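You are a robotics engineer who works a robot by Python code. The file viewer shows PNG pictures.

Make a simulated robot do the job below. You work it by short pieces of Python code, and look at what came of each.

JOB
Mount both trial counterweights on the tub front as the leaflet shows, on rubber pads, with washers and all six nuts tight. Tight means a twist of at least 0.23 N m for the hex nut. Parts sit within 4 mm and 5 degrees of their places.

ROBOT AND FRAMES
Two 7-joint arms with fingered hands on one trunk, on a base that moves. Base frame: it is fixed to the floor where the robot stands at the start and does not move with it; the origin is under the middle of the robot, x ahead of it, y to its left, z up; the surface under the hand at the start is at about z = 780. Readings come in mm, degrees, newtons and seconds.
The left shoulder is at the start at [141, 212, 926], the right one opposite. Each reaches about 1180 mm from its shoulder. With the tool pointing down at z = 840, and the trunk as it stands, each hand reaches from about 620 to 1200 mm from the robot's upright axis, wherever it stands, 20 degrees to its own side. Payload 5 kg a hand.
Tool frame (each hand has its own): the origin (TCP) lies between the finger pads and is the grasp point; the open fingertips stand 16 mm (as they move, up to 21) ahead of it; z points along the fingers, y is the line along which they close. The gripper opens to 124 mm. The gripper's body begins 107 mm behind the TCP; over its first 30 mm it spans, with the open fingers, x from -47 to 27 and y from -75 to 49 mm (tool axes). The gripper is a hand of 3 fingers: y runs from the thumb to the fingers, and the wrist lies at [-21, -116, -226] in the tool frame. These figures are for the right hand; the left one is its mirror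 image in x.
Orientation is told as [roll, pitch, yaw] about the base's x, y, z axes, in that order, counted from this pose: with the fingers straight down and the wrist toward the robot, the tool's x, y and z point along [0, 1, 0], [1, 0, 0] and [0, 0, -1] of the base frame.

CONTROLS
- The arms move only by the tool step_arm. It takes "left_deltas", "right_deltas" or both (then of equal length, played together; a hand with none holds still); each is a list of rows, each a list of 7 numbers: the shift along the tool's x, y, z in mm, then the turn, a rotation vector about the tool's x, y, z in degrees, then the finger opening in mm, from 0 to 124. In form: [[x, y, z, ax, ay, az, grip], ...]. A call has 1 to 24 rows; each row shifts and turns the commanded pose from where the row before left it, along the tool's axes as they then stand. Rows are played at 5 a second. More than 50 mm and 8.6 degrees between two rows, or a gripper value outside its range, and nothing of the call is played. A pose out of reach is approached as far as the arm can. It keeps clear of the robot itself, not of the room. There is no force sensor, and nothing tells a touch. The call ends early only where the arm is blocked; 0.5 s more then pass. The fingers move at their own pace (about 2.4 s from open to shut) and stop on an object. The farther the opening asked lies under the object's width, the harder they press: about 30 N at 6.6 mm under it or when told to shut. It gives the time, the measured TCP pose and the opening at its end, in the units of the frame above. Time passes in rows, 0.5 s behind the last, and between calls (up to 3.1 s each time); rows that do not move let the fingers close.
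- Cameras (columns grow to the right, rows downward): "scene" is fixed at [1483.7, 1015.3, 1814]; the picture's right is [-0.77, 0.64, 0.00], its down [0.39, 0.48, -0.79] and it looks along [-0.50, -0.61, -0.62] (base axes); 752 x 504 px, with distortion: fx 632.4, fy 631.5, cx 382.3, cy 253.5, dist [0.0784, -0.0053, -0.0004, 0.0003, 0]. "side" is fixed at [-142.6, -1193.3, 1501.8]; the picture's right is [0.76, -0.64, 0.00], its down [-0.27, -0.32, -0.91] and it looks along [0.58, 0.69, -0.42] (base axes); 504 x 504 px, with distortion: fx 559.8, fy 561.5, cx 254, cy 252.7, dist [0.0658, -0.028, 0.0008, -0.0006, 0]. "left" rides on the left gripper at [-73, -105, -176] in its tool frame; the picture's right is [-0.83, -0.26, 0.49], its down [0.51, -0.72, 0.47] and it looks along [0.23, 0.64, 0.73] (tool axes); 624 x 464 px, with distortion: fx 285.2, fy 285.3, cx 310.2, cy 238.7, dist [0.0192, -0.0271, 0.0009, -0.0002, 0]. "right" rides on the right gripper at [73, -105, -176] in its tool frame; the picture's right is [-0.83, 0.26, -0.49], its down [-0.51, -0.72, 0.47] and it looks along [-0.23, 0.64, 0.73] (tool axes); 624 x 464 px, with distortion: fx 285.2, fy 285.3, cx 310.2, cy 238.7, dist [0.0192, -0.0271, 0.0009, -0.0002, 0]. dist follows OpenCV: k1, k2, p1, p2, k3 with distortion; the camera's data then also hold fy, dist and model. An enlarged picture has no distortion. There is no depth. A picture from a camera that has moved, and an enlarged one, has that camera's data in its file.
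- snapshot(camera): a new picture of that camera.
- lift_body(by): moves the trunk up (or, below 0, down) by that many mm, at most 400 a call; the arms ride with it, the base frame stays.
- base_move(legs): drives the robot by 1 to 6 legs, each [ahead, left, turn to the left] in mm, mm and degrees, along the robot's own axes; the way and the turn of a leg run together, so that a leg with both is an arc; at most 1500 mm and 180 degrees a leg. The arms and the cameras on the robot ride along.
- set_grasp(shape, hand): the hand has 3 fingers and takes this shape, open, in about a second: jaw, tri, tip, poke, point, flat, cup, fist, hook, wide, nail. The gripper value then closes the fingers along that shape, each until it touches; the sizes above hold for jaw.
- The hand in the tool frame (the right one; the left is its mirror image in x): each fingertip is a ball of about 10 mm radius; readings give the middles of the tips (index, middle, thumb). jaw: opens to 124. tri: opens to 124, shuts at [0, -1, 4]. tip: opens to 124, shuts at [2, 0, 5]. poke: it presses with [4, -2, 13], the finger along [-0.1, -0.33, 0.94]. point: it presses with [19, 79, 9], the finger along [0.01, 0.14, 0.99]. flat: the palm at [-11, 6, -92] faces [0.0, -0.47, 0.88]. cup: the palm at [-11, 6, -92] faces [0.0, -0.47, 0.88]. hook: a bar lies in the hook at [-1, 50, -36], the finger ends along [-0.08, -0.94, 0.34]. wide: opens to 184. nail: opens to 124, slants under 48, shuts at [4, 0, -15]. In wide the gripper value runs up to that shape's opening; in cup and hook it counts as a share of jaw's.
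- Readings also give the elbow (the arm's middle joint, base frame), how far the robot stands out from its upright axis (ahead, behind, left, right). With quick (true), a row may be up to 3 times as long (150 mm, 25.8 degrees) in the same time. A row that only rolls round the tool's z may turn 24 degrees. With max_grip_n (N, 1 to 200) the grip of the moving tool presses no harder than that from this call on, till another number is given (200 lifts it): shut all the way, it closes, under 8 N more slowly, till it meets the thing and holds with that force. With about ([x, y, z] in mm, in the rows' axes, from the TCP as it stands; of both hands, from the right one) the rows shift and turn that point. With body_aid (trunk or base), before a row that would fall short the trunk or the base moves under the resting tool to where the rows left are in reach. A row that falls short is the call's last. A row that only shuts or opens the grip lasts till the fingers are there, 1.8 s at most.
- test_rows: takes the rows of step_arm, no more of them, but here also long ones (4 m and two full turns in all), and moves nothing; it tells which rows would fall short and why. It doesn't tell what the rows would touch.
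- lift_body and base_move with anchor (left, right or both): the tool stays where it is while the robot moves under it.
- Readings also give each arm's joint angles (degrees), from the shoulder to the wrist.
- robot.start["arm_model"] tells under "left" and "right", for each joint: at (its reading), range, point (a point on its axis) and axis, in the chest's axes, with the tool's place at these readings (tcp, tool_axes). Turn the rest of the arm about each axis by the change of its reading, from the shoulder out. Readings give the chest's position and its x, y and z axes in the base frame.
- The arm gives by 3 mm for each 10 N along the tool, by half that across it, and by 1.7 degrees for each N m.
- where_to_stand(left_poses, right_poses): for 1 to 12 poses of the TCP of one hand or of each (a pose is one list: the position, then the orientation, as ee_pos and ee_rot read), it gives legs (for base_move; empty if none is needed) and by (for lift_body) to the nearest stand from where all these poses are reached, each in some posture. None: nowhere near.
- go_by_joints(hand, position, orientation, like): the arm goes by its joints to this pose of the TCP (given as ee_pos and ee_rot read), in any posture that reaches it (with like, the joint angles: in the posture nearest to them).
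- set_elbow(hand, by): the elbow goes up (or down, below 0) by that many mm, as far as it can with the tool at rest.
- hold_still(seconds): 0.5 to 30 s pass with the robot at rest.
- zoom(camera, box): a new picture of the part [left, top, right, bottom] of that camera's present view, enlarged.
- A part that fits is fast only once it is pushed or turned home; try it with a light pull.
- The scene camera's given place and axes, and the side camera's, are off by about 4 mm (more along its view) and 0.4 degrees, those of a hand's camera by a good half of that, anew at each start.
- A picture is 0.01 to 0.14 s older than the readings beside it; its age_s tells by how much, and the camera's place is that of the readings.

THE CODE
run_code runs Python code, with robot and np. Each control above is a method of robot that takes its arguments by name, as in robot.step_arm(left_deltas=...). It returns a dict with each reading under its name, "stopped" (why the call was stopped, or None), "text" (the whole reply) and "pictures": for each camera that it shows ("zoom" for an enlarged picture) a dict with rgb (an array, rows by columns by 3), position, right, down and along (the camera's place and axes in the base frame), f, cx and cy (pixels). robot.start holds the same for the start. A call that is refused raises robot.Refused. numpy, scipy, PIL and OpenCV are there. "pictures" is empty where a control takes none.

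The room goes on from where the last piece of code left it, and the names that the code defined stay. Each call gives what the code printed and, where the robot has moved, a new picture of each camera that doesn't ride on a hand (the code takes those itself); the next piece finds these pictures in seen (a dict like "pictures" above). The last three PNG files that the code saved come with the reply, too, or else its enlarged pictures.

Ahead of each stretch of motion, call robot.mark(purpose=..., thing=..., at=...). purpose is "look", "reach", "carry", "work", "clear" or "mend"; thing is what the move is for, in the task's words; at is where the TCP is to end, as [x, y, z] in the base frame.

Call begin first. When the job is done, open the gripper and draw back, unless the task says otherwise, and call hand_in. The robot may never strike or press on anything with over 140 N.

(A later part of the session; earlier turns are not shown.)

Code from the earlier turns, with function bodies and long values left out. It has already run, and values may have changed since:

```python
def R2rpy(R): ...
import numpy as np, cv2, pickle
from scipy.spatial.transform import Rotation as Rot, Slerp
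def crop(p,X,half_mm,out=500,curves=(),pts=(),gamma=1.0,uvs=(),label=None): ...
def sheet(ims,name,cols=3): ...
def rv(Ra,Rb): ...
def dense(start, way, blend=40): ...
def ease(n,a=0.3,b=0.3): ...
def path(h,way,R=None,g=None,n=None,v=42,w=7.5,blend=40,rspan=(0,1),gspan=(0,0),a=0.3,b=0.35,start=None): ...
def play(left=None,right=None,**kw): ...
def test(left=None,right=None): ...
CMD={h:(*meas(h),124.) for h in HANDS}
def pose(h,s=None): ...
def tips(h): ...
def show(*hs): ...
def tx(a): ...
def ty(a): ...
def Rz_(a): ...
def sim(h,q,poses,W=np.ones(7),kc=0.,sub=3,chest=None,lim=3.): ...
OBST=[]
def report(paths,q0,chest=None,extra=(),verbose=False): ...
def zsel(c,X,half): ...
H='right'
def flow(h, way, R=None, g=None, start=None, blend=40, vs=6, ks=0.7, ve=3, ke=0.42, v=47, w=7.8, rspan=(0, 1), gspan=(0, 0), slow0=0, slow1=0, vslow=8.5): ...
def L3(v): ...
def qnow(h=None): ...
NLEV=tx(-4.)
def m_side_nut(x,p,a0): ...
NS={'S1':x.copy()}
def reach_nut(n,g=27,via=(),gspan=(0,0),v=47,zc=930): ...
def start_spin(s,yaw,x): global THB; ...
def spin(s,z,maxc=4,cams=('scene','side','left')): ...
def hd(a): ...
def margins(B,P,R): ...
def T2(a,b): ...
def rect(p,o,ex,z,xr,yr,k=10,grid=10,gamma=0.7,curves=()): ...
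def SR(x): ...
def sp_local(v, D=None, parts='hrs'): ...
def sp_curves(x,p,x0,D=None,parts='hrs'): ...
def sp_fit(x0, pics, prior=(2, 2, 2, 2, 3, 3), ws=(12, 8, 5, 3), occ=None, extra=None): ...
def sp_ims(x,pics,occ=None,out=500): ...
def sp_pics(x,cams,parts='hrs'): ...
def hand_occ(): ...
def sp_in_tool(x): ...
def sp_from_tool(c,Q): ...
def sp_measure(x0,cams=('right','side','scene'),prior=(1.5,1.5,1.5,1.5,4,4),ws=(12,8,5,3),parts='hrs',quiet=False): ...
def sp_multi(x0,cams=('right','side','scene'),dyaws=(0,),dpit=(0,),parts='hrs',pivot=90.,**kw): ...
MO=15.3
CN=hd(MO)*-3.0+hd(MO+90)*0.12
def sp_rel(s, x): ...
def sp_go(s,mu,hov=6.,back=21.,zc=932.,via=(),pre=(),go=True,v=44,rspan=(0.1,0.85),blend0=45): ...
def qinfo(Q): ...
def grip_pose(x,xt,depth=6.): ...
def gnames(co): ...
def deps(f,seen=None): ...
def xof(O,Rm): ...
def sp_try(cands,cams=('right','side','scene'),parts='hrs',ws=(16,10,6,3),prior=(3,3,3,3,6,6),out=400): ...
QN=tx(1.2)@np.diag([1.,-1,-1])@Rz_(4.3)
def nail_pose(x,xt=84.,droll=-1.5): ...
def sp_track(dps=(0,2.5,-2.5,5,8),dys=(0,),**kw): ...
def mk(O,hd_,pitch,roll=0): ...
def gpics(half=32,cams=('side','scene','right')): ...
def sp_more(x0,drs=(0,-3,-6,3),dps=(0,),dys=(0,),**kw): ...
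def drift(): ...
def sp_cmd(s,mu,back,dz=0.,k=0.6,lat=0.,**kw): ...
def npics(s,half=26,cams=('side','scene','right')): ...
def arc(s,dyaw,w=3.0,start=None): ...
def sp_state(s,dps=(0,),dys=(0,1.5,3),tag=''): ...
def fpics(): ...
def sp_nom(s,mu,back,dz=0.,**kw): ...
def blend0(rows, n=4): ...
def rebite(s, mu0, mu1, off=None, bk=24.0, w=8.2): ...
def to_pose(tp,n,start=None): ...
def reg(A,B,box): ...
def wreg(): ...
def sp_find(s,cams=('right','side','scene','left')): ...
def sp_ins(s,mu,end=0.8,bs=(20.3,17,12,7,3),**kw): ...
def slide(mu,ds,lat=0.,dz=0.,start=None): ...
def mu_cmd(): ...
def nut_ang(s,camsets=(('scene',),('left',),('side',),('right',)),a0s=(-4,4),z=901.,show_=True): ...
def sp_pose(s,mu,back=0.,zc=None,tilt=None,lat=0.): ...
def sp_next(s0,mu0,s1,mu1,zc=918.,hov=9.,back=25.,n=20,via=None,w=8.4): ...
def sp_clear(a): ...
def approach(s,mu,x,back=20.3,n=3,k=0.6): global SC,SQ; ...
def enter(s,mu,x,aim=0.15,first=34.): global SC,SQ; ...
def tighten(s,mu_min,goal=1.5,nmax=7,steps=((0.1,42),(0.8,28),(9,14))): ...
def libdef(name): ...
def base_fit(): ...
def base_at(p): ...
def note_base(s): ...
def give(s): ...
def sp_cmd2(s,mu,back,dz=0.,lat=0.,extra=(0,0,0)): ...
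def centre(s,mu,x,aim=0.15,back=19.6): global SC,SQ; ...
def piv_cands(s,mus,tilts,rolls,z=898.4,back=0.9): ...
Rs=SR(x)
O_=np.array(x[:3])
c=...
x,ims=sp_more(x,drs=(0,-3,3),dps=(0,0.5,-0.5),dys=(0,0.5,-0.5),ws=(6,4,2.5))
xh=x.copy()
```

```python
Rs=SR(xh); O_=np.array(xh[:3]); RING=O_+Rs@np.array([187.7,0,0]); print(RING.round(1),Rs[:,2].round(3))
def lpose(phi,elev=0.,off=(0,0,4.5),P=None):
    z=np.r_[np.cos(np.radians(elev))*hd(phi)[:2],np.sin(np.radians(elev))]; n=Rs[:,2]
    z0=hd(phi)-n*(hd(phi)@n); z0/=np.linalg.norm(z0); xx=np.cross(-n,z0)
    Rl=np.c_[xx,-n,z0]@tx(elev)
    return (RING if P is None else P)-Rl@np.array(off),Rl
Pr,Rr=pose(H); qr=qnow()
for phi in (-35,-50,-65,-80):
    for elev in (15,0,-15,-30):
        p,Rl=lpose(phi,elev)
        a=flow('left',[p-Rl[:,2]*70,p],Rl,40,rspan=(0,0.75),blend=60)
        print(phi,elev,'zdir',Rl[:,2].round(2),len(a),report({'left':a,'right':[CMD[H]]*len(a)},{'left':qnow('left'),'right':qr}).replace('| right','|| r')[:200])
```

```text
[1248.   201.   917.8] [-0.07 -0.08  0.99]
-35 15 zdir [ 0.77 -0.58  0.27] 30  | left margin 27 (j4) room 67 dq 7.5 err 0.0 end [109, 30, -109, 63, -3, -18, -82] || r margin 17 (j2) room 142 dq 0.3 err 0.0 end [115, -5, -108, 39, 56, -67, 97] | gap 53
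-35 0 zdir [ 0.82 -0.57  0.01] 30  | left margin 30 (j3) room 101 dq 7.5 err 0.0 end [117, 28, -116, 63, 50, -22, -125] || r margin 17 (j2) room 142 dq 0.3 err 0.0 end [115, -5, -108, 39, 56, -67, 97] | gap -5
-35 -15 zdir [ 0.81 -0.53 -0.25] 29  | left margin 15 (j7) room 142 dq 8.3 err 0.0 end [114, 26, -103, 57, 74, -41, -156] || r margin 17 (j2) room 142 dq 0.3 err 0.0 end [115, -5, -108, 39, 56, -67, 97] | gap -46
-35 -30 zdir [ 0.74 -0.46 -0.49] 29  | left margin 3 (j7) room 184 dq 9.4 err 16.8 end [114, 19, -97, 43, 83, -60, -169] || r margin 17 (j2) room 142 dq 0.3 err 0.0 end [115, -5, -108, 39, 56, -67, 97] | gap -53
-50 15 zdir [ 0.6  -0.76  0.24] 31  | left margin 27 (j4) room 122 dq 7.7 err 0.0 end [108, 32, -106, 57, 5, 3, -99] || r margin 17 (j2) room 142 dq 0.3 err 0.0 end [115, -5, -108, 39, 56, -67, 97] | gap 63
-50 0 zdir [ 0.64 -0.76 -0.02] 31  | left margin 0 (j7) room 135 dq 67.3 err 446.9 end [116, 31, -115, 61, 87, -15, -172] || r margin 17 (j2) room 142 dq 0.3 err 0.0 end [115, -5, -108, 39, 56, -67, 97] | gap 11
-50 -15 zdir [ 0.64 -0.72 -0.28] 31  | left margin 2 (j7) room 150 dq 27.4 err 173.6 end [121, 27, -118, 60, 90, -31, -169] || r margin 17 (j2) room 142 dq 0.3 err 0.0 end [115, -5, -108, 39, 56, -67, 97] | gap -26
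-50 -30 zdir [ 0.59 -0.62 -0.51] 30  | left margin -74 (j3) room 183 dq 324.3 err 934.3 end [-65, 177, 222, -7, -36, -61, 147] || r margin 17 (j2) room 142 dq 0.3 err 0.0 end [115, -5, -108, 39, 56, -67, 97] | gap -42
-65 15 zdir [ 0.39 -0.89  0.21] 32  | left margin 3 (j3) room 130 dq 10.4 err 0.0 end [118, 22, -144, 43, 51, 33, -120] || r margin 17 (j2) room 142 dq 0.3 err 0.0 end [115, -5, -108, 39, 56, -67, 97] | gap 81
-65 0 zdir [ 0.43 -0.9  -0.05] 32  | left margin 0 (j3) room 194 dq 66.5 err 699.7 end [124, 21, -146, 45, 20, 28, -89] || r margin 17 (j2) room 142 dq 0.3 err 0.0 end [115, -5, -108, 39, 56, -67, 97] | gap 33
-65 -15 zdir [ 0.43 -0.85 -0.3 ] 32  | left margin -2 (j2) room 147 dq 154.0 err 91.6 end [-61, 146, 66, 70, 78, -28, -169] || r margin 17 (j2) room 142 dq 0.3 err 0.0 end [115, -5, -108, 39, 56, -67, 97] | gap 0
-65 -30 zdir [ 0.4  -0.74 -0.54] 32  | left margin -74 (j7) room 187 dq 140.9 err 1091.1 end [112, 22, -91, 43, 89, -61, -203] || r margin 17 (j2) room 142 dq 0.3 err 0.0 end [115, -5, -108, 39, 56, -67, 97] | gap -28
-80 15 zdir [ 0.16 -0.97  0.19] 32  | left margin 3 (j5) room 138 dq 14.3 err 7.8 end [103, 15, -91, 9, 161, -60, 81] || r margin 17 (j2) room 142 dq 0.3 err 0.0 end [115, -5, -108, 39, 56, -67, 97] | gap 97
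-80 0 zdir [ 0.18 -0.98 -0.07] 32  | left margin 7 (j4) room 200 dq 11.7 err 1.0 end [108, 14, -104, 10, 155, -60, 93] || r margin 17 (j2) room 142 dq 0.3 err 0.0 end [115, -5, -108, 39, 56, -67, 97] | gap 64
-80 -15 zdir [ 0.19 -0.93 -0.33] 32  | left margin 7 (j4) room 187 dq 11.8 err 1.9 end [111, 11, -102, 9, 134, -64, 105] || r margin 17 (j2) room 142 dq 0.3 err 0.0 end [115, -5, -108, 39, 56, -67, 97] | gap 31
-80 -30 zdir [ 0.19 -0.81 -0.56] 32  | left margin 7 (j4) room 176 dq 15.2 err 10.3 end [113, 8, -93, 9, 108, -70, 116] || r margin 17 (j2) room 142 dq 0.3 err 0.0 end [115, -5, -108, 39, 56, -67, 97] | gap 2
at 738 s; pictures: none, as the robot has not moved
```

```python
NPT=np.array([4.2,-1.2,-11.3])
for xt in (91,86):
    t,R=nail_pose(xh,xt,droll=0.); g=(t-base_at(t),R,24.)
    a=path(H,[g[0]],R,24,n=4); print(xt,t.round(1),R2rpy(R).round(1),'delta',((t-Pr)@Rr).round(1),rv(Rr,R).round(1),report({H:a},{H:qnow()}),test(right=a)[:140].replace('\n',' '))
GR=g
for phi,elev in ((-38,12),(-42,12),(-46,14),(-56,12),(-60,10)):
    p,Rl=lpose(phi,elev)
    a=flow('left',[p-Rl[:,2]*90,p-Rl[:,2]*35],Rl,50,rspan=(0,0.85),blend=60,vs=10,ks=0.9,ve=8,ke=0.55)
    b=a+flow('left',[p],start=a[-1])
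    print(phi,elev,len(a),report({'left':b,'right':[CMD[H]]*len(b)},{'left':qnow('left'),'right':qr}).split('| right')[0], report({'left':[b[-1]]*4,'right':path(H,[GR[0]],GR[1],n=4)[:4]},{'left':sim('left',qnow('left'),b)[-1][0],'right':qr}).split('|')[-1],
      report({'left':b,'right':[CMD[H]]*len(b)},{'left':qnow('left'),'right':qr}).split('|')[-1],test(left=b)[:160].replace('\n',' '))
```

```text
91 [1164.1  147.9  896.1] [  5.8   1.2 -61.6] delta [11.8  4.   4.6] [ 5.9  6.5 -7.2]  | right margin 5 (j2) room 147 dq 12.2 err 8.2 end [111, -17, -91, 11, 53, -68, 82] every row is in reach right fingertips at the last pose, as now bent (base frame): [[1171.0, 146.0, 915.0], [1147.0, 140.0, 966.0], [1161.0,
86 [1159.9  145.3  895.6] [  5.8   1.2 -61.6] delta [6.8 3.6 4.4] [ 5.9  6.5 -7.2]  | right margin 5 (j2) room 146 dq 15.1 err 5.4 end [111, -18, -91, 11, 53, -68, 82] every row is in reach right fingertips at the last pose, as now bent (base frame): [[1166.0, 144.0, 914.0], [1142.0, 137.0, 965.0], [1157.0,
-38 12 26  | left margin 29 (j4) room 84 dq 7.4 err 0.0 end [111, 30, -112, 63, 8, -14, -92]   gap 50  gap 47 every row is in reach left fingertips at the last pose, as now bent (base frame): [[1260.0, 204.0, 878.0], [1244.0, 184.0, 875.0], [1233.0, 202.0, 960.0]]
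-42 12 26  | left margin 30 (j4) room 100 dq 7.5 err 0.0 end [111, 31, -112, 62, 10, -9, -96]   gap 55  gap 48 every row is in reach left fingertips at the last pose, as now bent (base frame): [[1260.0, 203.0, 878.0], [1243.0, 184.0, 875.0], [1233.0, 202.0, 960.0]]
-46 14 26  | left margin 29 (j4) room 113 dq 7.8 err 0.0 end [109, 32, -108, 59, 5, -3, -95]   gap 63  gap 56 every row is in reach left fingertips at the last pose, as now bent (base frame): [[1261.0, 201.0, 878.0], [1243.0, 184.0, 876.0], [1233.0, 204.0, 960.0]]
-56 12 27  | left margin 19 (j3) room 138 dq 8.1 err 0.0 end [117, 28, -127, 53, 35, 14, -115]   gap 63  gap 58 every row is in reach left fingertips at the last pose, as now bent (base frame): [[1260.0, 200.0, 878.0], [1239.0, 186.0, 875.0], [1235.0, 204.0, 961.0]]
-60 10 27  | left margin 3 (j3) room 151 dq 16.5 err 0.0 end [122, 23, -144, 50, 49, 23, -118]   gap 61  gap 56 every row is in reach left fingertips at the last pose, as now bent (base frame): [[1259.0, 200.0, 877.0], [1237.0, 188.0, 875.0], [1237.0, 203.0, 961.0]]
at 738 s; pictures: scene, side
```

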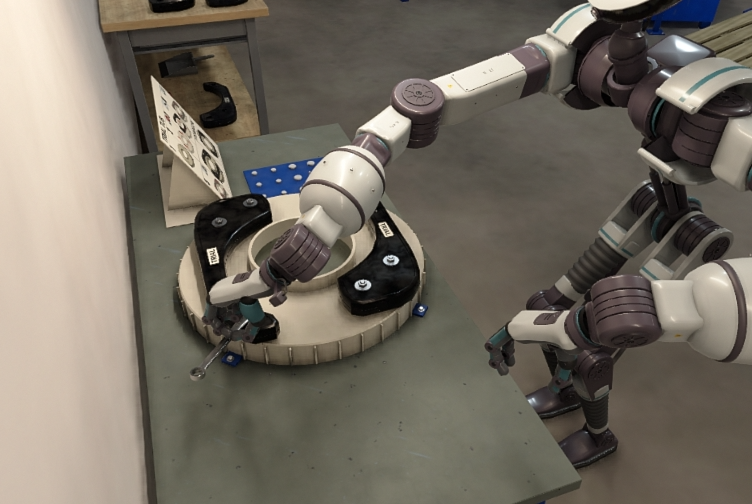

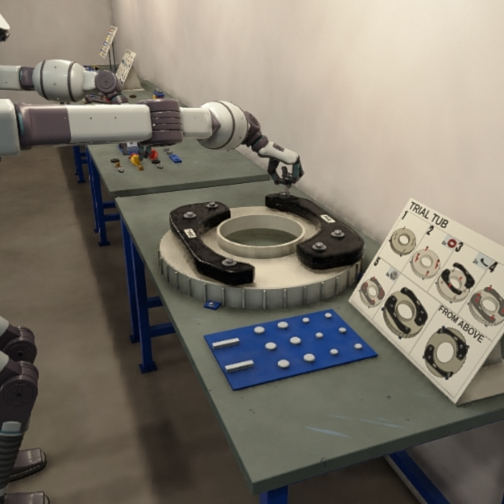

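```python
adv=-2.0; cN=np.r_[NS['S1'][:2],0]
RING2=cN+Rz_(adv)@(RING-cN)
p,Rl=lpose(-41,13,P=RING2)
dl=pose('left')[0]-CMD['left'][0]; p=p-dl+[0,0,1.5]
aL=path('left',[p-Rl[:,2]*110+[0,0,8],p],Rl,46,n=24,v=48,w=8.3,blend=90,rspan=(0,0.86),gspan=(0.2,0.7),a=0.3,b=0.5)
print(len(aL)); n=len(aL)
p0,Ra,g0=CMD[H]; c=np.r_[NS['S1'][:2],p0[2]]
aR=[(c+Rz_(adv*u)@(p0-c),Rz_(adv*u)@Ra,0.) for u in np.linspace(0,1,n+1)[1:]**0.85]
print(report({'left':aL,'right':aR},{'left':qnow('left'),'right':qnow()})); tt=test(left=aL,right=aR); print(tt[:330])
for q in aL: print(q[0].round(0),q[1][:,2].round(2),end=' ; ')
```

```text
33
 | left margin 29 (j4) room 94 dq 5.7 err 0.0 end [110, 30, -110, 60, 7, -9, -94] | right margin 16 (j2) room 142 dq 0.2 err 0.0 end [115, -7, -108, 37, 56, -68, 97] | gap 48
every row is in reach
left fingertips at the last pose, as now bent (base frame): [[1266.0, 198.0, 880.0], [1250.0, 179.0, 877.0], [1239.0, 198.0, 962.0]]
right fingertips at the last pose, as now bent (base frame): [[1157.0, 141.0, 918.0], [1128.0, 137.0, 967.0], [1147.0, 153.0, 915.0]]
[829. 615. 974.] [ 0.01  0.01 -1.  ] ; [833. 611. 974.] [ 0.03  0.02 -1.  ] ; [840. 604. 972.] [ 0.07  0.04 -1.  ] ; [850. 594. 970.] [ 0.12  0.07 -0.99] ; [861. 583. 968.] [ 0.18  0.1  -0.98] ; [875. 569. 965.] [ 0.26  0.14 -0.96] ; [890. 553. 961.] [ 0.34  0.17 -0.92] ; [907. 537. 958.] [ 0.44  0.19 -0.88] ; [924. 519. 954.] [ 0.53  0.2  -0.83] ; [942. 501. 950.] [ 0.62  0.2  -0.76] ; [960. 483. 947.] [ 0.7   0.19 -0.69] ; [978. 465. 943.] [ 0.78  0.16 -0.61] ; [996. 448. 939.] [ 0.84  0.13 -0.52] ; [1014.  430.  935.] [ 0.9   0.08 -0.44] ; [1032.  412.  932.] [ 0.94  0.03 -0.35] ; [1050.  394.  928.] [ 0.97 -0.04 -0.26] ; [1068.  376.  924.] [ 0.98 -0.11 -0.17] ; [1085.  358.  920.] [ 0.98 -0.18 -0.09] ;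 [1103.  340.  917.] [ 0.96 -0.26 -0.02] ; [1120.  323.  913.] [ 0.94 -0.34  0.05] ; [1137.  307.  911.] [ 0.9  -0.42  0.1 ] ; [1153.  291.  909.] [ 0.85 -0.5   0.15] ; [1169.  276.  909.] [ 0.8  -0.57  0.19] ; [1183.  262.  909.] [ 0.75 -0.63  0.21] ; [1197.  249.  910.] [ 0.72 -0.66  0.22] ; [1209.  238.  911.] [ 0.72 -0.66  0.22] ; [1220.  228.  912.] [ 0.72 -0.66  0.22] ; [1229.  219.  914.] [ 0.72 -0.66  0.22] ; [1237.  212.  915.] [ 0.72 -0.66  0.22] ; [1243.  206.  917.] [ 0.72 -0.66  0.22] ; [1248.  202.  918.] [ 0.72 -0.66  0.22] ; [1250.  200.  918.] [ 0.72 -0.66  0.22] ; [1251.  199.  918.] [ 0.72 -0.66  0.22] ;
at 738 s; pictures: scene, side
```

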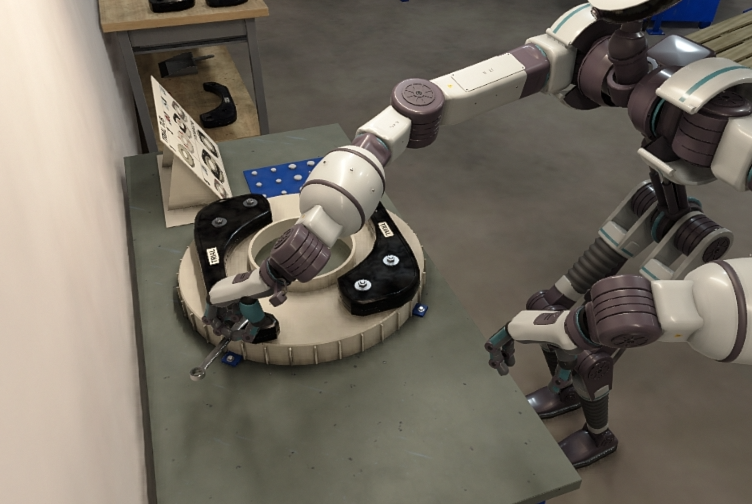

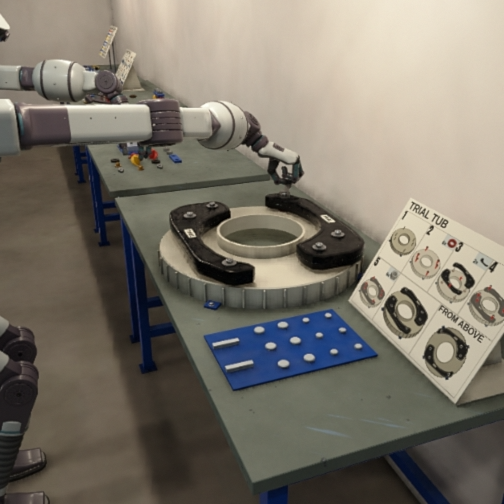

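```python
p0L,RaL,gL=CMD['left']; pts,sarc=dense(p0L,[p-Rl[:,2]*110+[0,0,8],p],90)
u=ease(24,0.28,0.5); Pp=np.stack([np.interp(u*sarc[-1],sarc,pts[:,i]) for i in range(3)],1)
f=np.r_[ease(20,0.2,0.2),np.ones(4)]; wv=Rot.from_matrix(Rl@RaL.T).as_rotvec(); print(np.degrees(np.linalg.norm(wv)),np.diff(np.r_[0,f]).max()*np.degrees(np.linalg.norm(wv)),np.diff(np.r_[0,u]).max()*sarc[-1])
gg=np.interp(np.arange(24),[5,6,10,23],[66,62,46,46]); gg[:6]=66
aL=[(Pp[i],Rot.from_rotvec(wv*f[i]).as_matrix()@RaL,float(gg[i])) for i in range(24)]
aR=[(c+Rz_(adv*u_)@(p0-c),Rz_(adv*u_)@Ra,0.) for u_ in np.linspace(0,1,25)[1:]**0.85]
print(report({'left':aL,'right':aR},{'left':qnow('left'),'right':qnow()})); tt=test(left=aL,right=aR); print(tt[:60])
if 'every row' in tt and np.diff(np.r_[0,f]).max()*np.degrees(np.linalg.norm(wv))<8.55:
    robot.mark(purpose='mend',thing='spanner',at=L3(aL[-1][0])); play(left=aL,right=aR); show()
    x,ims=sp_try(piv_cands('S1',(46.5,45.5,44.5),(4.5,5.5,6.5),(0,),back=1.5),ws=(10,6,3)); print(sp_rel('S1',x))
    RG=np.array(x[:3])+SR(x)@np.array([187.7,0,0]); PL,RL_=pose('left'); print('ring in left tool',((RG-PL)@RL_).round(1))
    o=[]
    for c_ in ('left','scene','side','right'):
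        pz=zsel(c_,RG,70); o.append(crop(pz,RG,55,out=500,gamma=0.7,label=c_,pts=[RG]))
    sheet(o,'a.png',cols=2)
```

```text
163.7662846246186 9.562530753927547 34.84797497503427
 | left margin 27 (j4) room 94 dq 6.8 err 0.0 end [110, 30, -109, 60, 8, -9, -95] | right margin 16 (j2) room 142 dq 0.2 err 0.0 end [115, -7, -108, 37, 56, -68, 97] | gap 48
every row is in reach
left fingertips at the last pose, as n
at 738 s; pictures: scene, side
```

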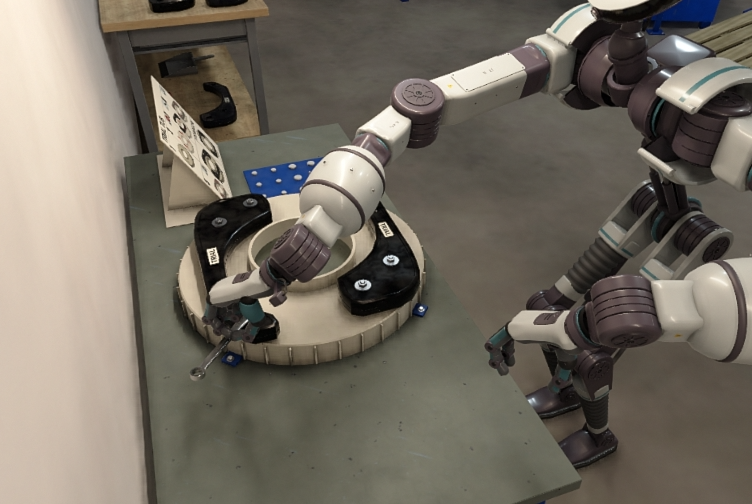

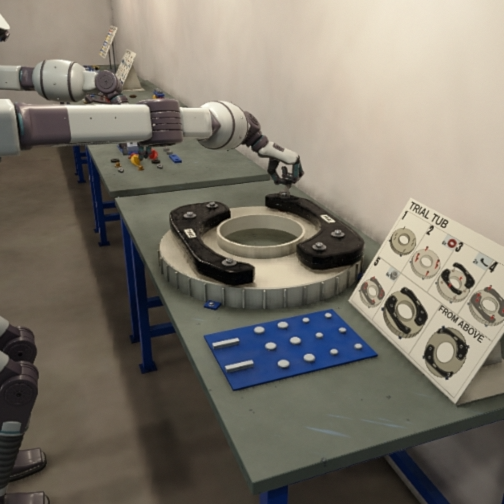

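```python
pe=p-Rl[:,2]*30+[0,0,5]
pts,sarc=dense(p0L,[p-Rl[:,2]*120+[0,0,12],pe],90)
u=ease(24,0.3,0.4); Pp=np.stack([np.interp(u*sarc[-1],sarc,pts[:,i]) for i in range(3)],1)
f=ease(24,0.2,0.2); wmax=np.diff(np.r_[0,f]).max()*np.degrees(np.linalg.norm(wv)); print(wmax,np.diff(np.r_[0,u]).max()*sarc[-1])
aL=[(Pp[i],Rot.from_rotvec(wv*f[i]).as_matrix()@RaL,float(gg[i])) for i in range(24)]
print(report({'left':aL,'right':aR},{'left':qnow('left'),'right':qnow()})); tt=test(left=aL,right=aR); print(tt[:60])
print([round(min(np.linalg.norm(q[0]+q[1]@np.array(v)-RING2) for v in ((-8,33,5),(16,33,5),(0,-34,3)))) for q in aL[-6:]])
if 'every row' in tt and wmax<8.55:
    robot.mark(purpose='mend',thing='spanner',at=L3(aL[-1][0])); play(left=aL,right=aR); show()
    x,ims=sp_try(piv_cands('S1',(46.5,45.5,44.5),(4.5,5.5,6.5),(0,),back=1.5),ws=(10,6,3)); print(sp_rel('S1',x))
    RG=np.array(x[:3])+SR(x)@np.array([187.7,0,0]); PL,RL_=pose('left'); print('ring in left tool',((RG-PL)@RL_).round(1))
    o=[]
    for c_ in ('left','scene','side','right'):
        pz=zsel(c_,RG,70); o.append(crop(pz,RG,55,out=500,gamma=0.7,label=c_,pts=[RG]))
    sheet(o,'a.png',cols=2)
```

```text
7.972883076017225 31.835564716663963
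 | left margin 29 (j4) room 97 dq 5.6 err 0.0 end [109, 35, -107, 67, 7, -12, -97] | right margin 16 (j2) room 142 dq 0.2 err 0.0 end [115, -7, -108, 37, 56, -68, 97] | gap 54
every row is in reach
left fingertips at the last pose, as n
[88, 70, 56, 47, 41, 40]
left p [1225.3  216.8  916.7] rpy [-153.4   75.8  -15.1] dp [-4.2  -2.   -0.04] dr [ 0.11  0.02 -0.03] g 45.0 tips [[-9.2, 32.0, 5.6], [16.2, 32.7, 4.7], [0.4, -33.9, 4.9]] q [108, 35, -106, 68, 9, -13, -100] elb [745.0, 659.0, 1149.0]
right p [1152.2  140.8  897.9] rpy [  8.2  -7.5 -56.5] dp [-1.27  2.66 -2.67] dr [-0.   -0.14 -0.06] g 0.0 tips [[7.2, 2.7, -16.5], [-11.4, -3.9, -70.6], [4.0, -11.2, -14.2]] q [111, -6, -96, 37, 45, -71, 94] elb [616.0, 82.0, 1163.0]
stop 275 t 743.8 chest [197.0, 359.9, 1236.4] base [142.7, 379.4, -18.7]
spanner [1090.18   99.61  898.22   29.41    2.48   -3.61] 232 337 world pitch 4.4 roll 0.4 in tool [-73.66   0.14 -10.87] yaw/pitch/roll [4.64 4.38 7.58] tips [[80.1, 5.4, 11.2], [57.0, 17.1, 62.6], [76.0, 18.6, 6.9]]
{'mu': np.float64(44.74), 'back': np.float64(0.54), 'lat': np.float64(0.58), 'z': np.float64(897.99), 'tilt': np.float64(4.31), 'roll': np.float64(-0.78)}
ring in left tool [ 1.2 12.3 35.8]
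at 744 s; pictures: scene, side, a.png
```

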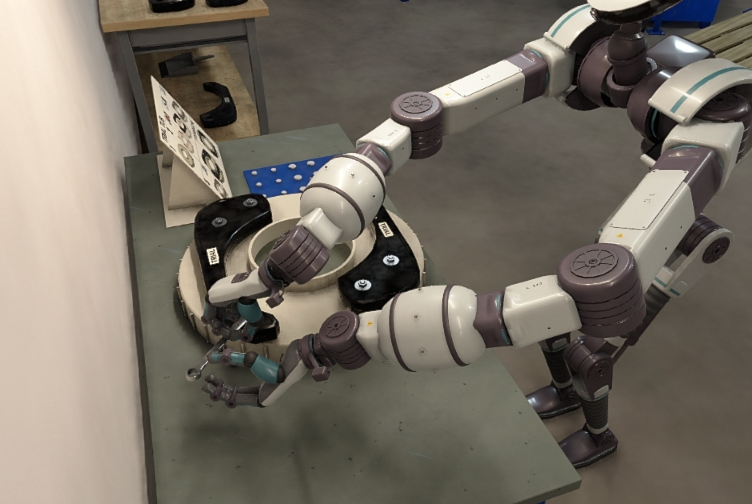

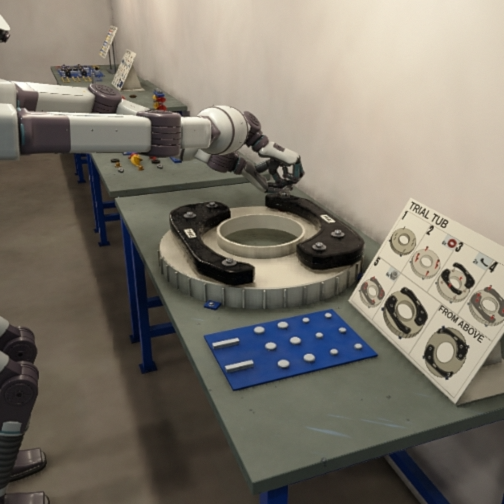

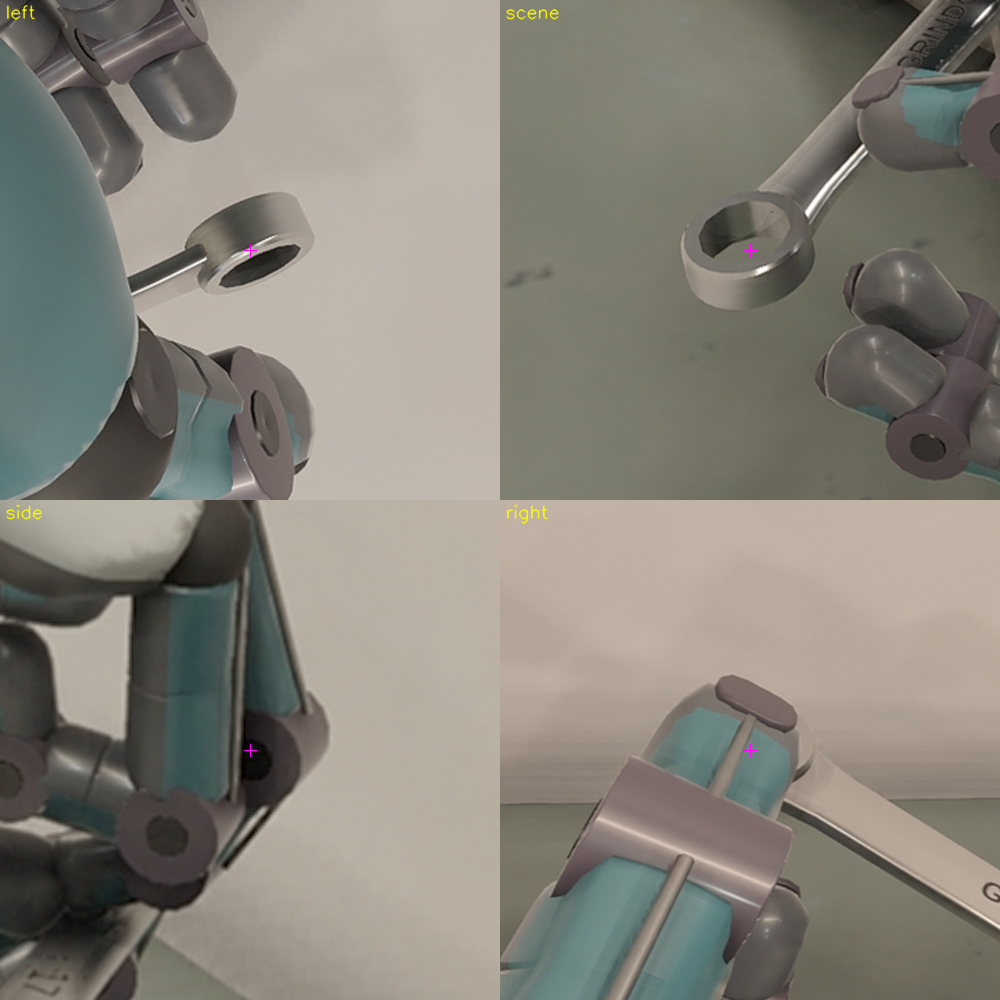

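```python
xh=x.copy()
d=RL_@(((RG-PL)@RL_)-np.array([1.0,0.5,3.0])); print(d.round(1))
pl,Rq,_=CMD['left']
aL=[(pl+d*u_,Rq,g_) for u_,g_ in ((0.2,46),(0.52,42),(0.8,37),(0.95,32),(1,28))]+[(pl+d,Rq,0.)]
robot.mark(purpose='mend',thing='spanner',at=L3(aL[-1][0])); play(left=aL,max_grip_n=9); show()
x,ims=sp_try(piv_cands('S1',(46,45,44),(3,4.3,5.5),(0,),back=1.),ws=(10,6,3)); print(sp_rel('S1',x))
RG=np.array(x[:3])+SR(x)@np.array([187.7,0,0]); PL,RL_=pose('left'); print('ring in left tool',((RG-PL)@RL_).round(1),'left tips in spanner',((tips('left')-x[:3])@SR(x)).round(1))
o=[]
for c_ in ('left','scene','side','right'):
    pz=zsel(c_,RG,70); o.append(crop(pz,RG,55,out=500,gamma=0.7,label=c_,pts=[RG]))
sheet(o,'a.png',cols=2); sheet(ims,'b.png')
```

```text
[ 26.3 -22.5  -4.2]
left p [1251.7  192.8  911.7] rpy [-153.5   75.9  -15.1] dp [-4.14 -3.43 -0.76] dr [0.11 0.09 0.03] g 8.9 tips [[-9.5, 12.4, 4.2], [16.8, 11.1, 5.3], [-0.1, -14.0, 2.8]] q [109, 30, -108, 59, 11, -9, -99] elb [755.0, 614.0, 1146.0]
right p [1152.8  140.   899.7] rpy [  8.2  -7.5 -56.5] dp [-0.71  1.88 -0.89] dr [ 0.   -0.16 -0.03] g 0.0 tips [[7.2, 2.7, -16.5], [-11.4, -3.9, -70.6], [4.1, -11.0, -14.2]] q [111, -6, -96, 37, 45, -71, 95] elb [615.0, 85.0, 1169.0]
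stop 276 t 746.8 chest [197.0, 359.9, 1236.4] base [142.7, 379.4, -18.7]
spanner [1090.71   99.17  898.8    29.91    3.94   -3.5 ] 208 318 world pitch 5.0 roll 1.7 in tool [-73.66  -0.35  -9.75] yaw/pitch/roll [4.29 3.73 8.85] tips [[80.2, 4.8, 11.4], [57.7, 17.8, 62.8], [76.3, 17.7, 6.9]]
{'mu': np.float64(45.2), 'back': np.float64(0.6), 'lat': np.float64(-0.13), 'z': np.float64(898.53), 'tilt': np.float64(5.26), 'roll': np.float64(0.3)}
ring in left tool [-0.7 -3.   2. ] left tips in spanner [[198.   -2.2 -14.4]
 [173.4 -11.6 -13.4]
 [186.4   1.3  10.9]]
at 747 s; pictures: scene, side, a.png, b.png
```

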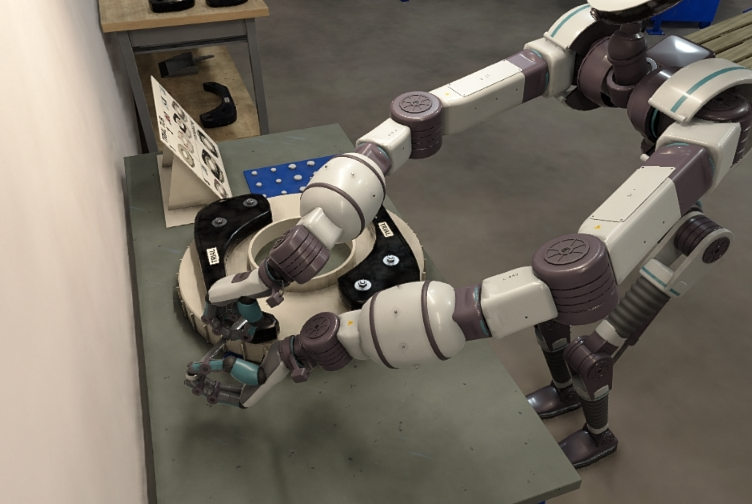

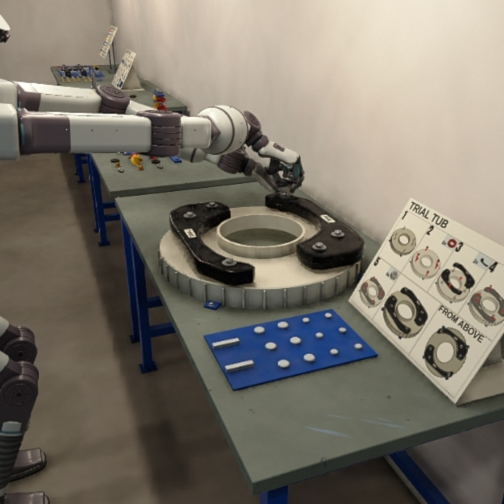

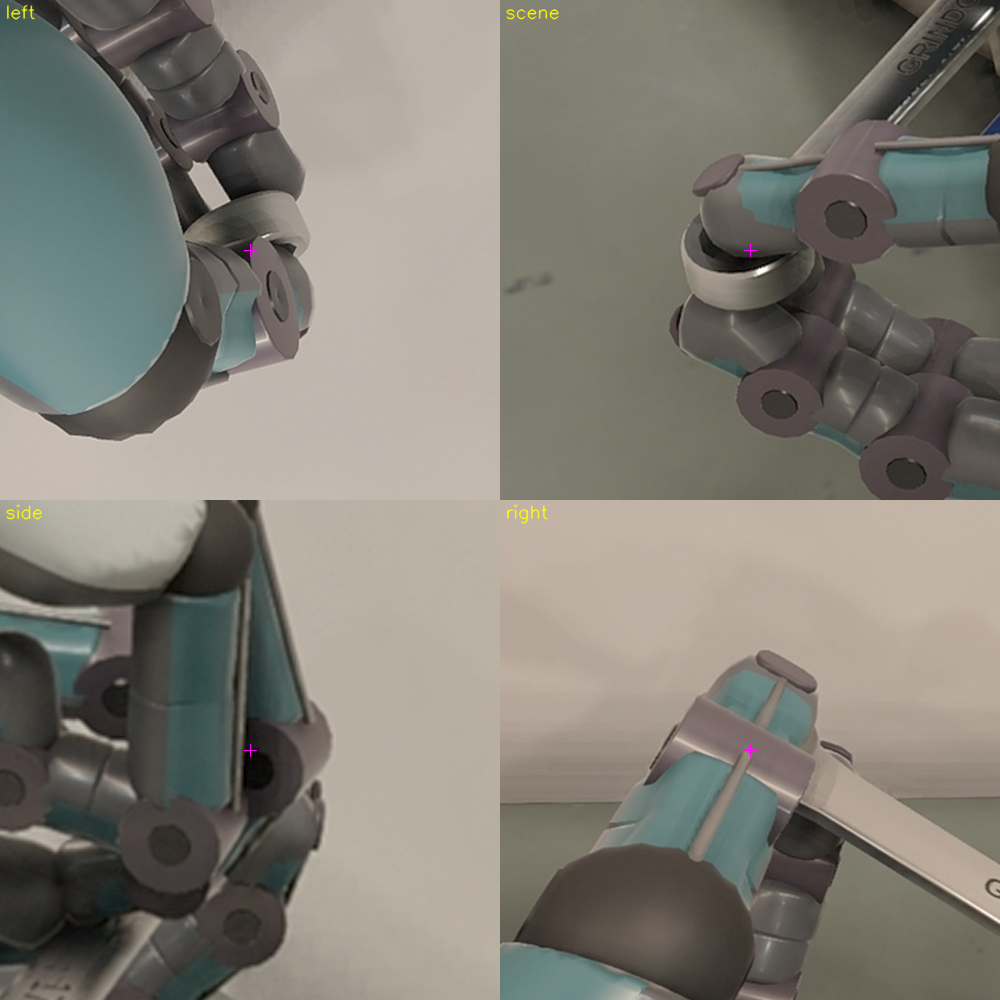

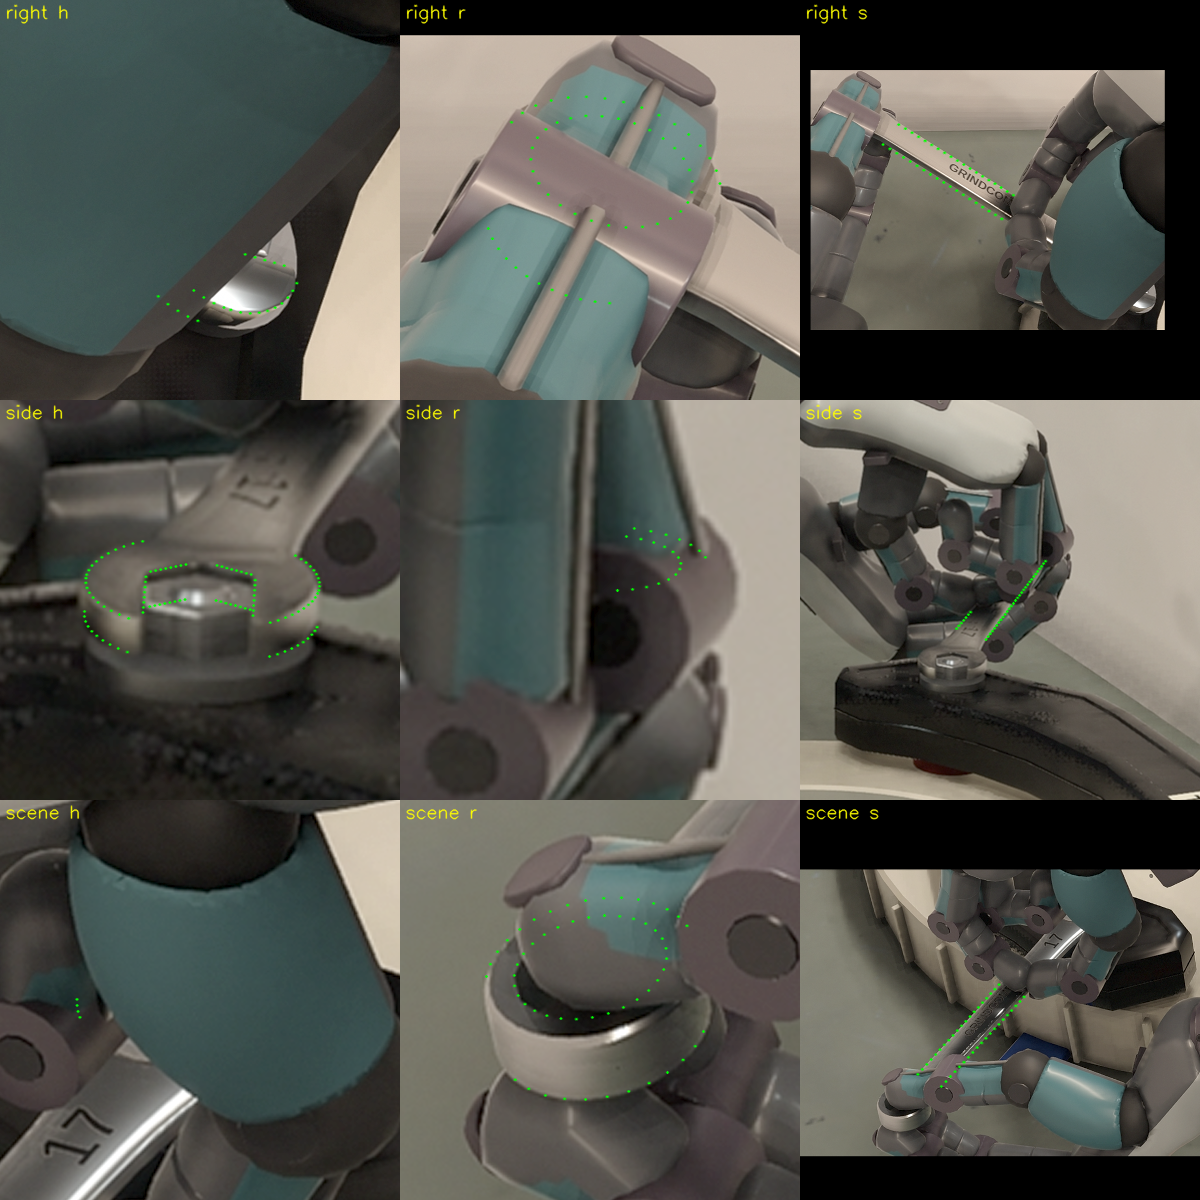

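```python
xh=x.copy(); RG0=RG.copy()
def sp_at(mu,tilt,z,back=0.8,roll=0.3,s='S1'):
    Rq=Rz_(mu)@ty(-tilt)@tx(roll)@Rz_(-MO); return xof(np.r_[NS[s][:2],z]+back*hd(mu)-Rq@CN,Rq)
def grip_at(x,xt,yaw,roll,zt=-11.3):
    Q=QN@Rz_(-(yaw+4.0))@tx(roll-1.1); Rs=SR(x); Rh=Rs@Q.T; G=np.array(x[:3])+Rs@np.array([xt,1.91-1.77*(xt-42)/123,0]); return G-Rh@np.array([3.7,-0.5,zt]),Rh,Q
print(qinfo(QN))
for tilt in (5.3,7):
  for yaw,roll in ((-4,1),(-1.5,1),(0,2.5)):
    xg=sp_at(49,tilt,898.3); t,R,Q=grip_at(xg,90,yaw,roll); a=path(H,[t-base_at(t)-[0,0.5,-0.5]],R,24,n=4)
    print(tilt,qinfo(Q),t.round(1),R2rpy(R).round(1),report({H:a},{H:qnow()}),test(right=a)[:40].replace('\n',' '))
```

```text
[-4.3  -0.09  1.2 ]
5.3 [-4.3  -0.09  1.1 ] [1162.3  148.7  894.9] [  4.9   1.  -60.6]  | right margin 4 (j2) room 143 dq 11.8 err 8.2 end [111, -18, -92, 10, 54, -68, 80] every row is in reach right fingertips a
5.3 [-1.8  -0.04  1.1 ] [1162.4  148.5  894.9] [  5.    0.7 -58.1]  | right margin 6 (j2) room 142 dq 15.2 err 14.6 end [111, -17, -87, 13, 49, -68, 79] every row is in reach right fingertips a
5.3 [-0.3  -0.01  2.6 ] [1162.7  148.2  894.9] [  5.   -0.9 -56.7]  | right margin 4 (j2) room 142 dq 12.1 err 2.7 end [111, -18, -92, 10, 53, -66, 78] every row is in reach right fingertips a
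7 [-4.3  -0.09  1.1 ] [1162.4  148.7  897.5] [  6.5   1.5 -60.6]  | right margin 4 (j2) room 143 dq 15.1 err 5.1 end [111, -18, -93, 10, 56, -67, 81] every row is in reach right fingertips a
7 [-1.8  -0.04  1.1 ] [1162.5  148.6  897.5] [  6.6   1.2 -58.1]  | right margin 5 (j2) room 143 dq 11.5 err 2.6 end [111, -17, -91, 11, 54, -66, 79] every row is in reach right fingertips a
7 [-0.3  -0.01  2.6 ] [1162.7  148.3  897.5] [  6.7  -0.4 -56.8]  | right margin 6 (j2) room 142 dq 7.9 err 0.0 end [111, -16, -91, 13, 52, -66, 79] every row is in reach right fingertips a
at 747 s; pictures: scene, side
```

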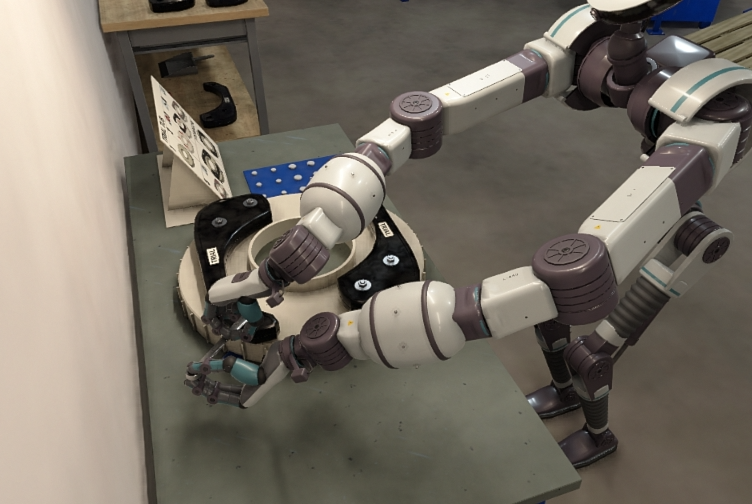

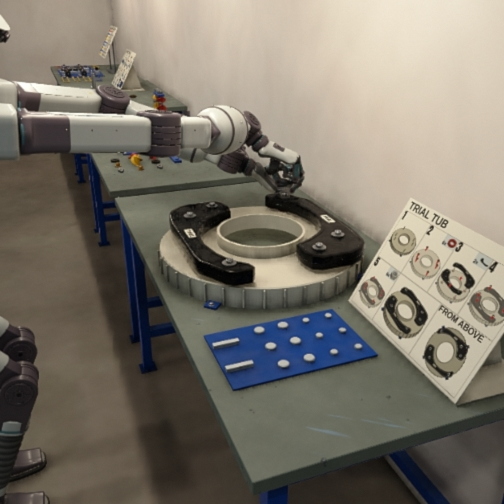

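```python
for mu in (52,56,60,66):
    xg=sp_at(mu,7,898.3); t,R,Q=grip_at(xg,90,-1.5,2); a=path(H,[t-base_at(t)-[0,0.5,-0.5]],R,24,n=5); e=a[-1]
    up=[(e[0]+np.array([0,0,z_])+b_*hd(mu),e[1],0.) for z_,b_ in ((3,1),(8,2),(14,2))]; rad=[(e[0]+np.array([0,0,z_])+b_*hd(mu),e[1],0.) for z_,b_ in ((0,6),(1.5,15),(7,24))]
    print(mu,report({H:a},{H:qnow()})[8:],'| up',report({H:a+up},{H:qnow()})[15:],'| rad',report({H:a+rad},{H:qnow()})[15:],test(right=a+rad)[:22].replace('\n',' '))
```

```text
52  margin 9 (j2) room 142 dq 5.1 err 0.0 end [111, -13, -91, 20, 52, -68, 81] | up  9 (j2) room 142 dq 5.1 err 0.0 end [112, -13, -90, 20, 53, -69, 80] | rad  3 (j2) room 142 dq 9.3 err 7.3 end [112, -19, -93, 10, 55, -64, 77] right hand would fall 
56  margin 13 (j2) room 142 dq 3.5 err 0.0 end [111, -9, -91, 28, 52, -68, 81] | up  13 (j2) room 142 dq 3.5 err 0.0 end [112, -9, -91, 28, 52, -69, 80] | rad  5 (j2) room 142 dq 7.0 err 1.1 end [111, -18, -90, 12, 54, -64, 74] every row is in reach 
60  margin 16 (j2) room 142 dq 3.8 err 0.0 end [111, -6, -91, 33, 52, -67, 80] | up  16 (j2) room 142 dq 3.8 err 0.0 end [112, -6, -91, 34, 53, -68, 79] | rad  11 (j2) room 142 dq 3.8 err 0.0 end [112, -12, -91, 24, 53, -66, 76] every row is in reach 
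66  margin 17 (j2) room 142 dq 4.6 err 0.0 end [111, -3, -92, 40, 53, -66, 77] | up  17 (j2) room 142 dq 4.6 err 0.0 end [112, -3, -91, 40, 53, -66, 77] | rad  16 (j2) room 142 dq 4.6 err 0.0 end [112, -7, -91, 34, 54, -65, 75] every row is in reach
at 747 s; pictures: scene, side
```

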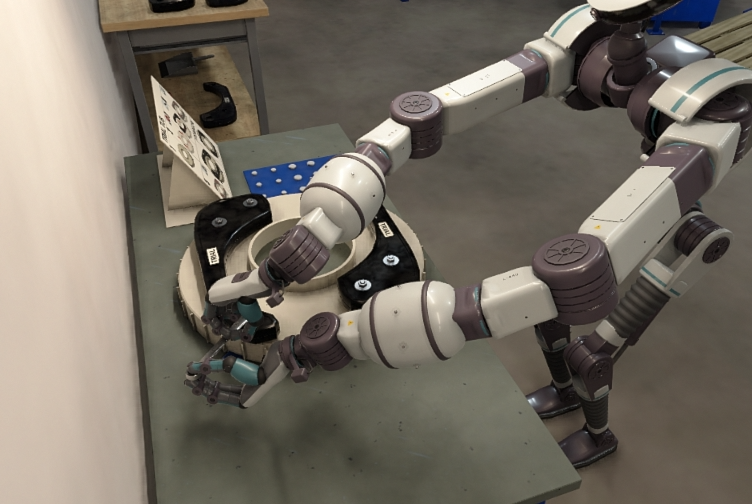

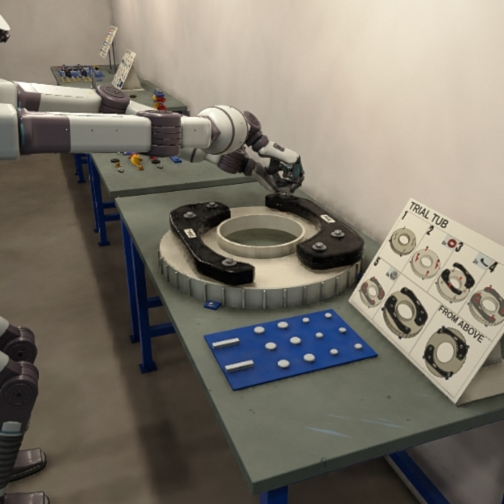

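```python
mu0=sp_rel('S1',xh)['mu']; mu1=63.5; dm=mu1-mu0
pl,Rq,_=CMD['left']; cL=np.r_[NS['S1'][:2],0]; offL=pose('left')[0]-pl
us=[0,0.08,0.27,0.52,0.76,0.93,1.0]
aL=[(cL+Rz_(dm*u_)@(pl+offL-cL)-offL+[0,0,3*u_],Rz_(dm*u_*0.6)@Rq,0.) for u_ in us]
xg=sp_at(mu1,6.3,898.3); t,R,Q=grip_at(xg,90,-3,1.5); t=t-base_at(t)-[0,0.3,-0.6]
p0,Ra,_=CMD[H]; tb=cL+Rz_(-dm)@(t-cL); Rb=Rz_(-dm)@R; wv=Rot.from_matrix(Rb@Ra.T).as_rotvec(); aR=[]
for u_,v_ in zip(us,[0,0.1,0.3,0.55,0.78,0.94,1]):
    pp=p0+(tb-p0)*v_; aR.append((cL+Rz_(dm*u_)@(pp-cL),Rz_(dm*u_)@Rot.from_rotvec(wv*v_).as_matrix()@Ra,24.))
print(report({'left':aL,'right':aR},{'left':qnow('left'),'right':qnow()})); tt=test(left=aL,right=aR); print(tt[:40])
for qa,qb in zip(aL,aR): print(qa[0].round(0),qb[0].round(1),R2rpy(qb[1]).round(1))
```

```text
| left margin 39 (j3) room 75 dq 4.9 err 0.0 end [107, 36, -103, 73, 8, -28, -96] | right margin 16 (j2) room 140 dq 3.9 err 0.0 end [111, -6, -91, 35, 53, -67, 78] | gap 48
every row is in reach
left fingertips at
[1256.  196.  912.] [1153.5  138.1  900.6] [  8.1  -7.4 -56.4]
[1253.  200.  913.] [1153.6  140.1  900.4] [  7.9  -6.6 -55.7]
[1247.  210.  913.] [1153.2  144.9  900.1] [  7.5  -5.  -53.6]
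[1238.  222.  914.] [1152.   151.2  899.6] [  7.   -2.9 -50.7]
[1228.  233.  915.] [1150.1  157.3  899.2] [  6.5  -1.1 -48. ]
[1221.  240.  915.] [1148.4  161.7  898.9] [  6.1   0.2 -46. ]
[1217.  243.  915.] [1147.6  163.4  898.8] [  5.9   0.7 -45.1]
at 747 s; pictures: scene, side
```

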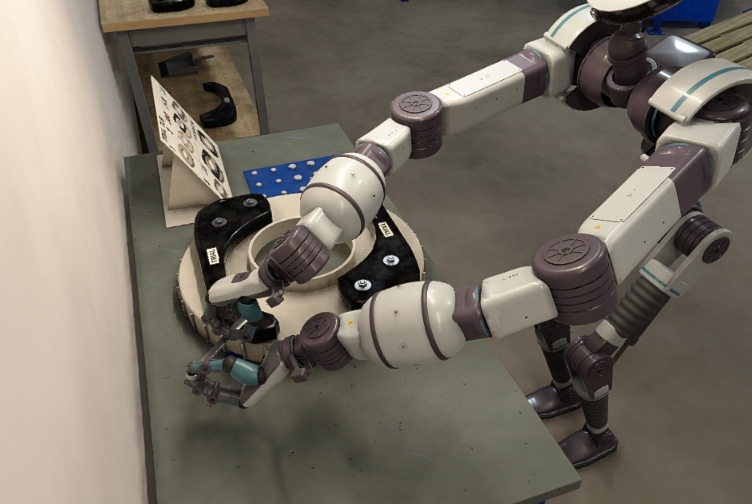

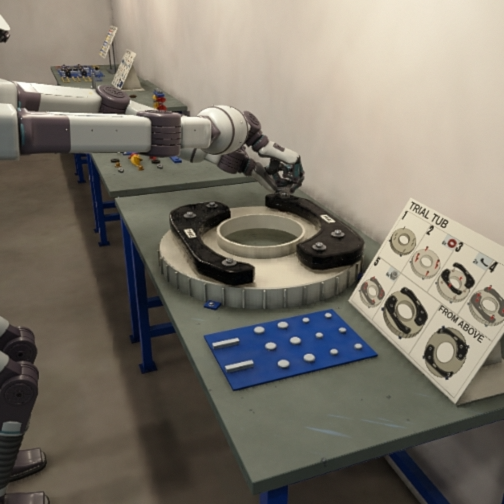

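```python
aL2=[(cL+Rz_(dm*u_)@(pl+offL-cL)-offL+[0,0,3*u_],Rz_(dm*u_*0.85)@Rq,0.) for u_ in us]
rp=report({'left':aL2,'right':aR},{'left':qnow('left'),'right':qnow()}); print(rp)
if int(rp.split('room ')[1].split()[0])>50 and int(rp.split('gap ')[1])>35: aL=aL2
robot.mark(purpose='mend',thing='spanner',at=L3(aR[-1][0])); play(left=aL,right=aR); show()
c=[]
for z_ in (897,898.5): c+=piv_cands('S1',(62,63.5),(5.5,7),(0,),z=z_,back=1.)
x,ims=sp_try(c,ws=(10,6,3)); x,ims=sp_more(x,drs=(0,-3,3),dps=(0,0.5,-0.5),dys=(0,0.5,-0.5),ws=(6,4,2.5)); print(sp_rel('S1',x))
sheet(ims,'b.png'); sheet(gpics(cams=('side','scene','right')),'a.png')
```

```text
| left margin 39 (j3) room 59 dq 6.3 err 0.0 end [106, 35, -102, 74, 8, -34, -95] | right margin 16 (j2) room 140 dq 3.9 err 0.0 end [111, -6, -91, 35, 53, -67, 78] | gap 48
left p [1212.6  239.6  915. ] rpy [-153.3   76.     0.1] dp [-4.8  -3.12 -0.48] dr [ 0.12  0.28 -0.45] g 6.9 tips [[-9.5, 12.4, 4.2], [16.8, 11.1, 5.3], [-0.1, -14.0, 2.8]] q [106, 35, -102, 74, 8, -34, -95] elb [740.0, 661.0, 1137.0]
right p [1147.1  165.3  896. ] rpy [  6.    0.9 -45. ] dp [-0.51  1.86 -2.83] dr [0.15 0.07 0.18] g 25.3 tips [[6.2, 21.4, -15.0], [-11.8, -4.3, -57.2], [3.0, -23.0, -16.6]] q [111, -6, -91, 35, 52, -67, 78] elb [616.0, 83.0, 1166.0]
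stop 277 t 749.3 chest [197.1, 359.6, 1236.4] base [142.7, 379.4, -18.7]
spanner [1089.29  100.38  898.65   47.78    4.62   -3.78] 230 327 world pitch 6.0 roll 0.3 in tool [-85.99   4.92 -11.74] yaw/pitch/roll [-2.79  0.03 -0.27] tips [[91.3, -21.0, 3.2], [74.5, 5.4, 45.5], [90.2, 23.5, 5.0]]
spanner [1089.4   100.51  898.56   47.78    4.09   -4.34] 249 330 world pitch 5.9 roll -0.5 in tool [-85.84   4.91 -11.63] yaw/pitch/roll [-2.82  0.06 -1.03] tips [[91.1, -21.1, 3.1], [74.4, 4.7, 45.7], [90.1, 23.4, 5.5]]
{'mu': np.float64(63.17), 'back': np.float64(0.95), 'lat': np.float64(0.55), 'z': np.float64(898.26), 'tilt': np.float64(5.6), 'roll': np.float64(-2.01)}
at 749 s; pictures: scene, side, b.png, a.png
```

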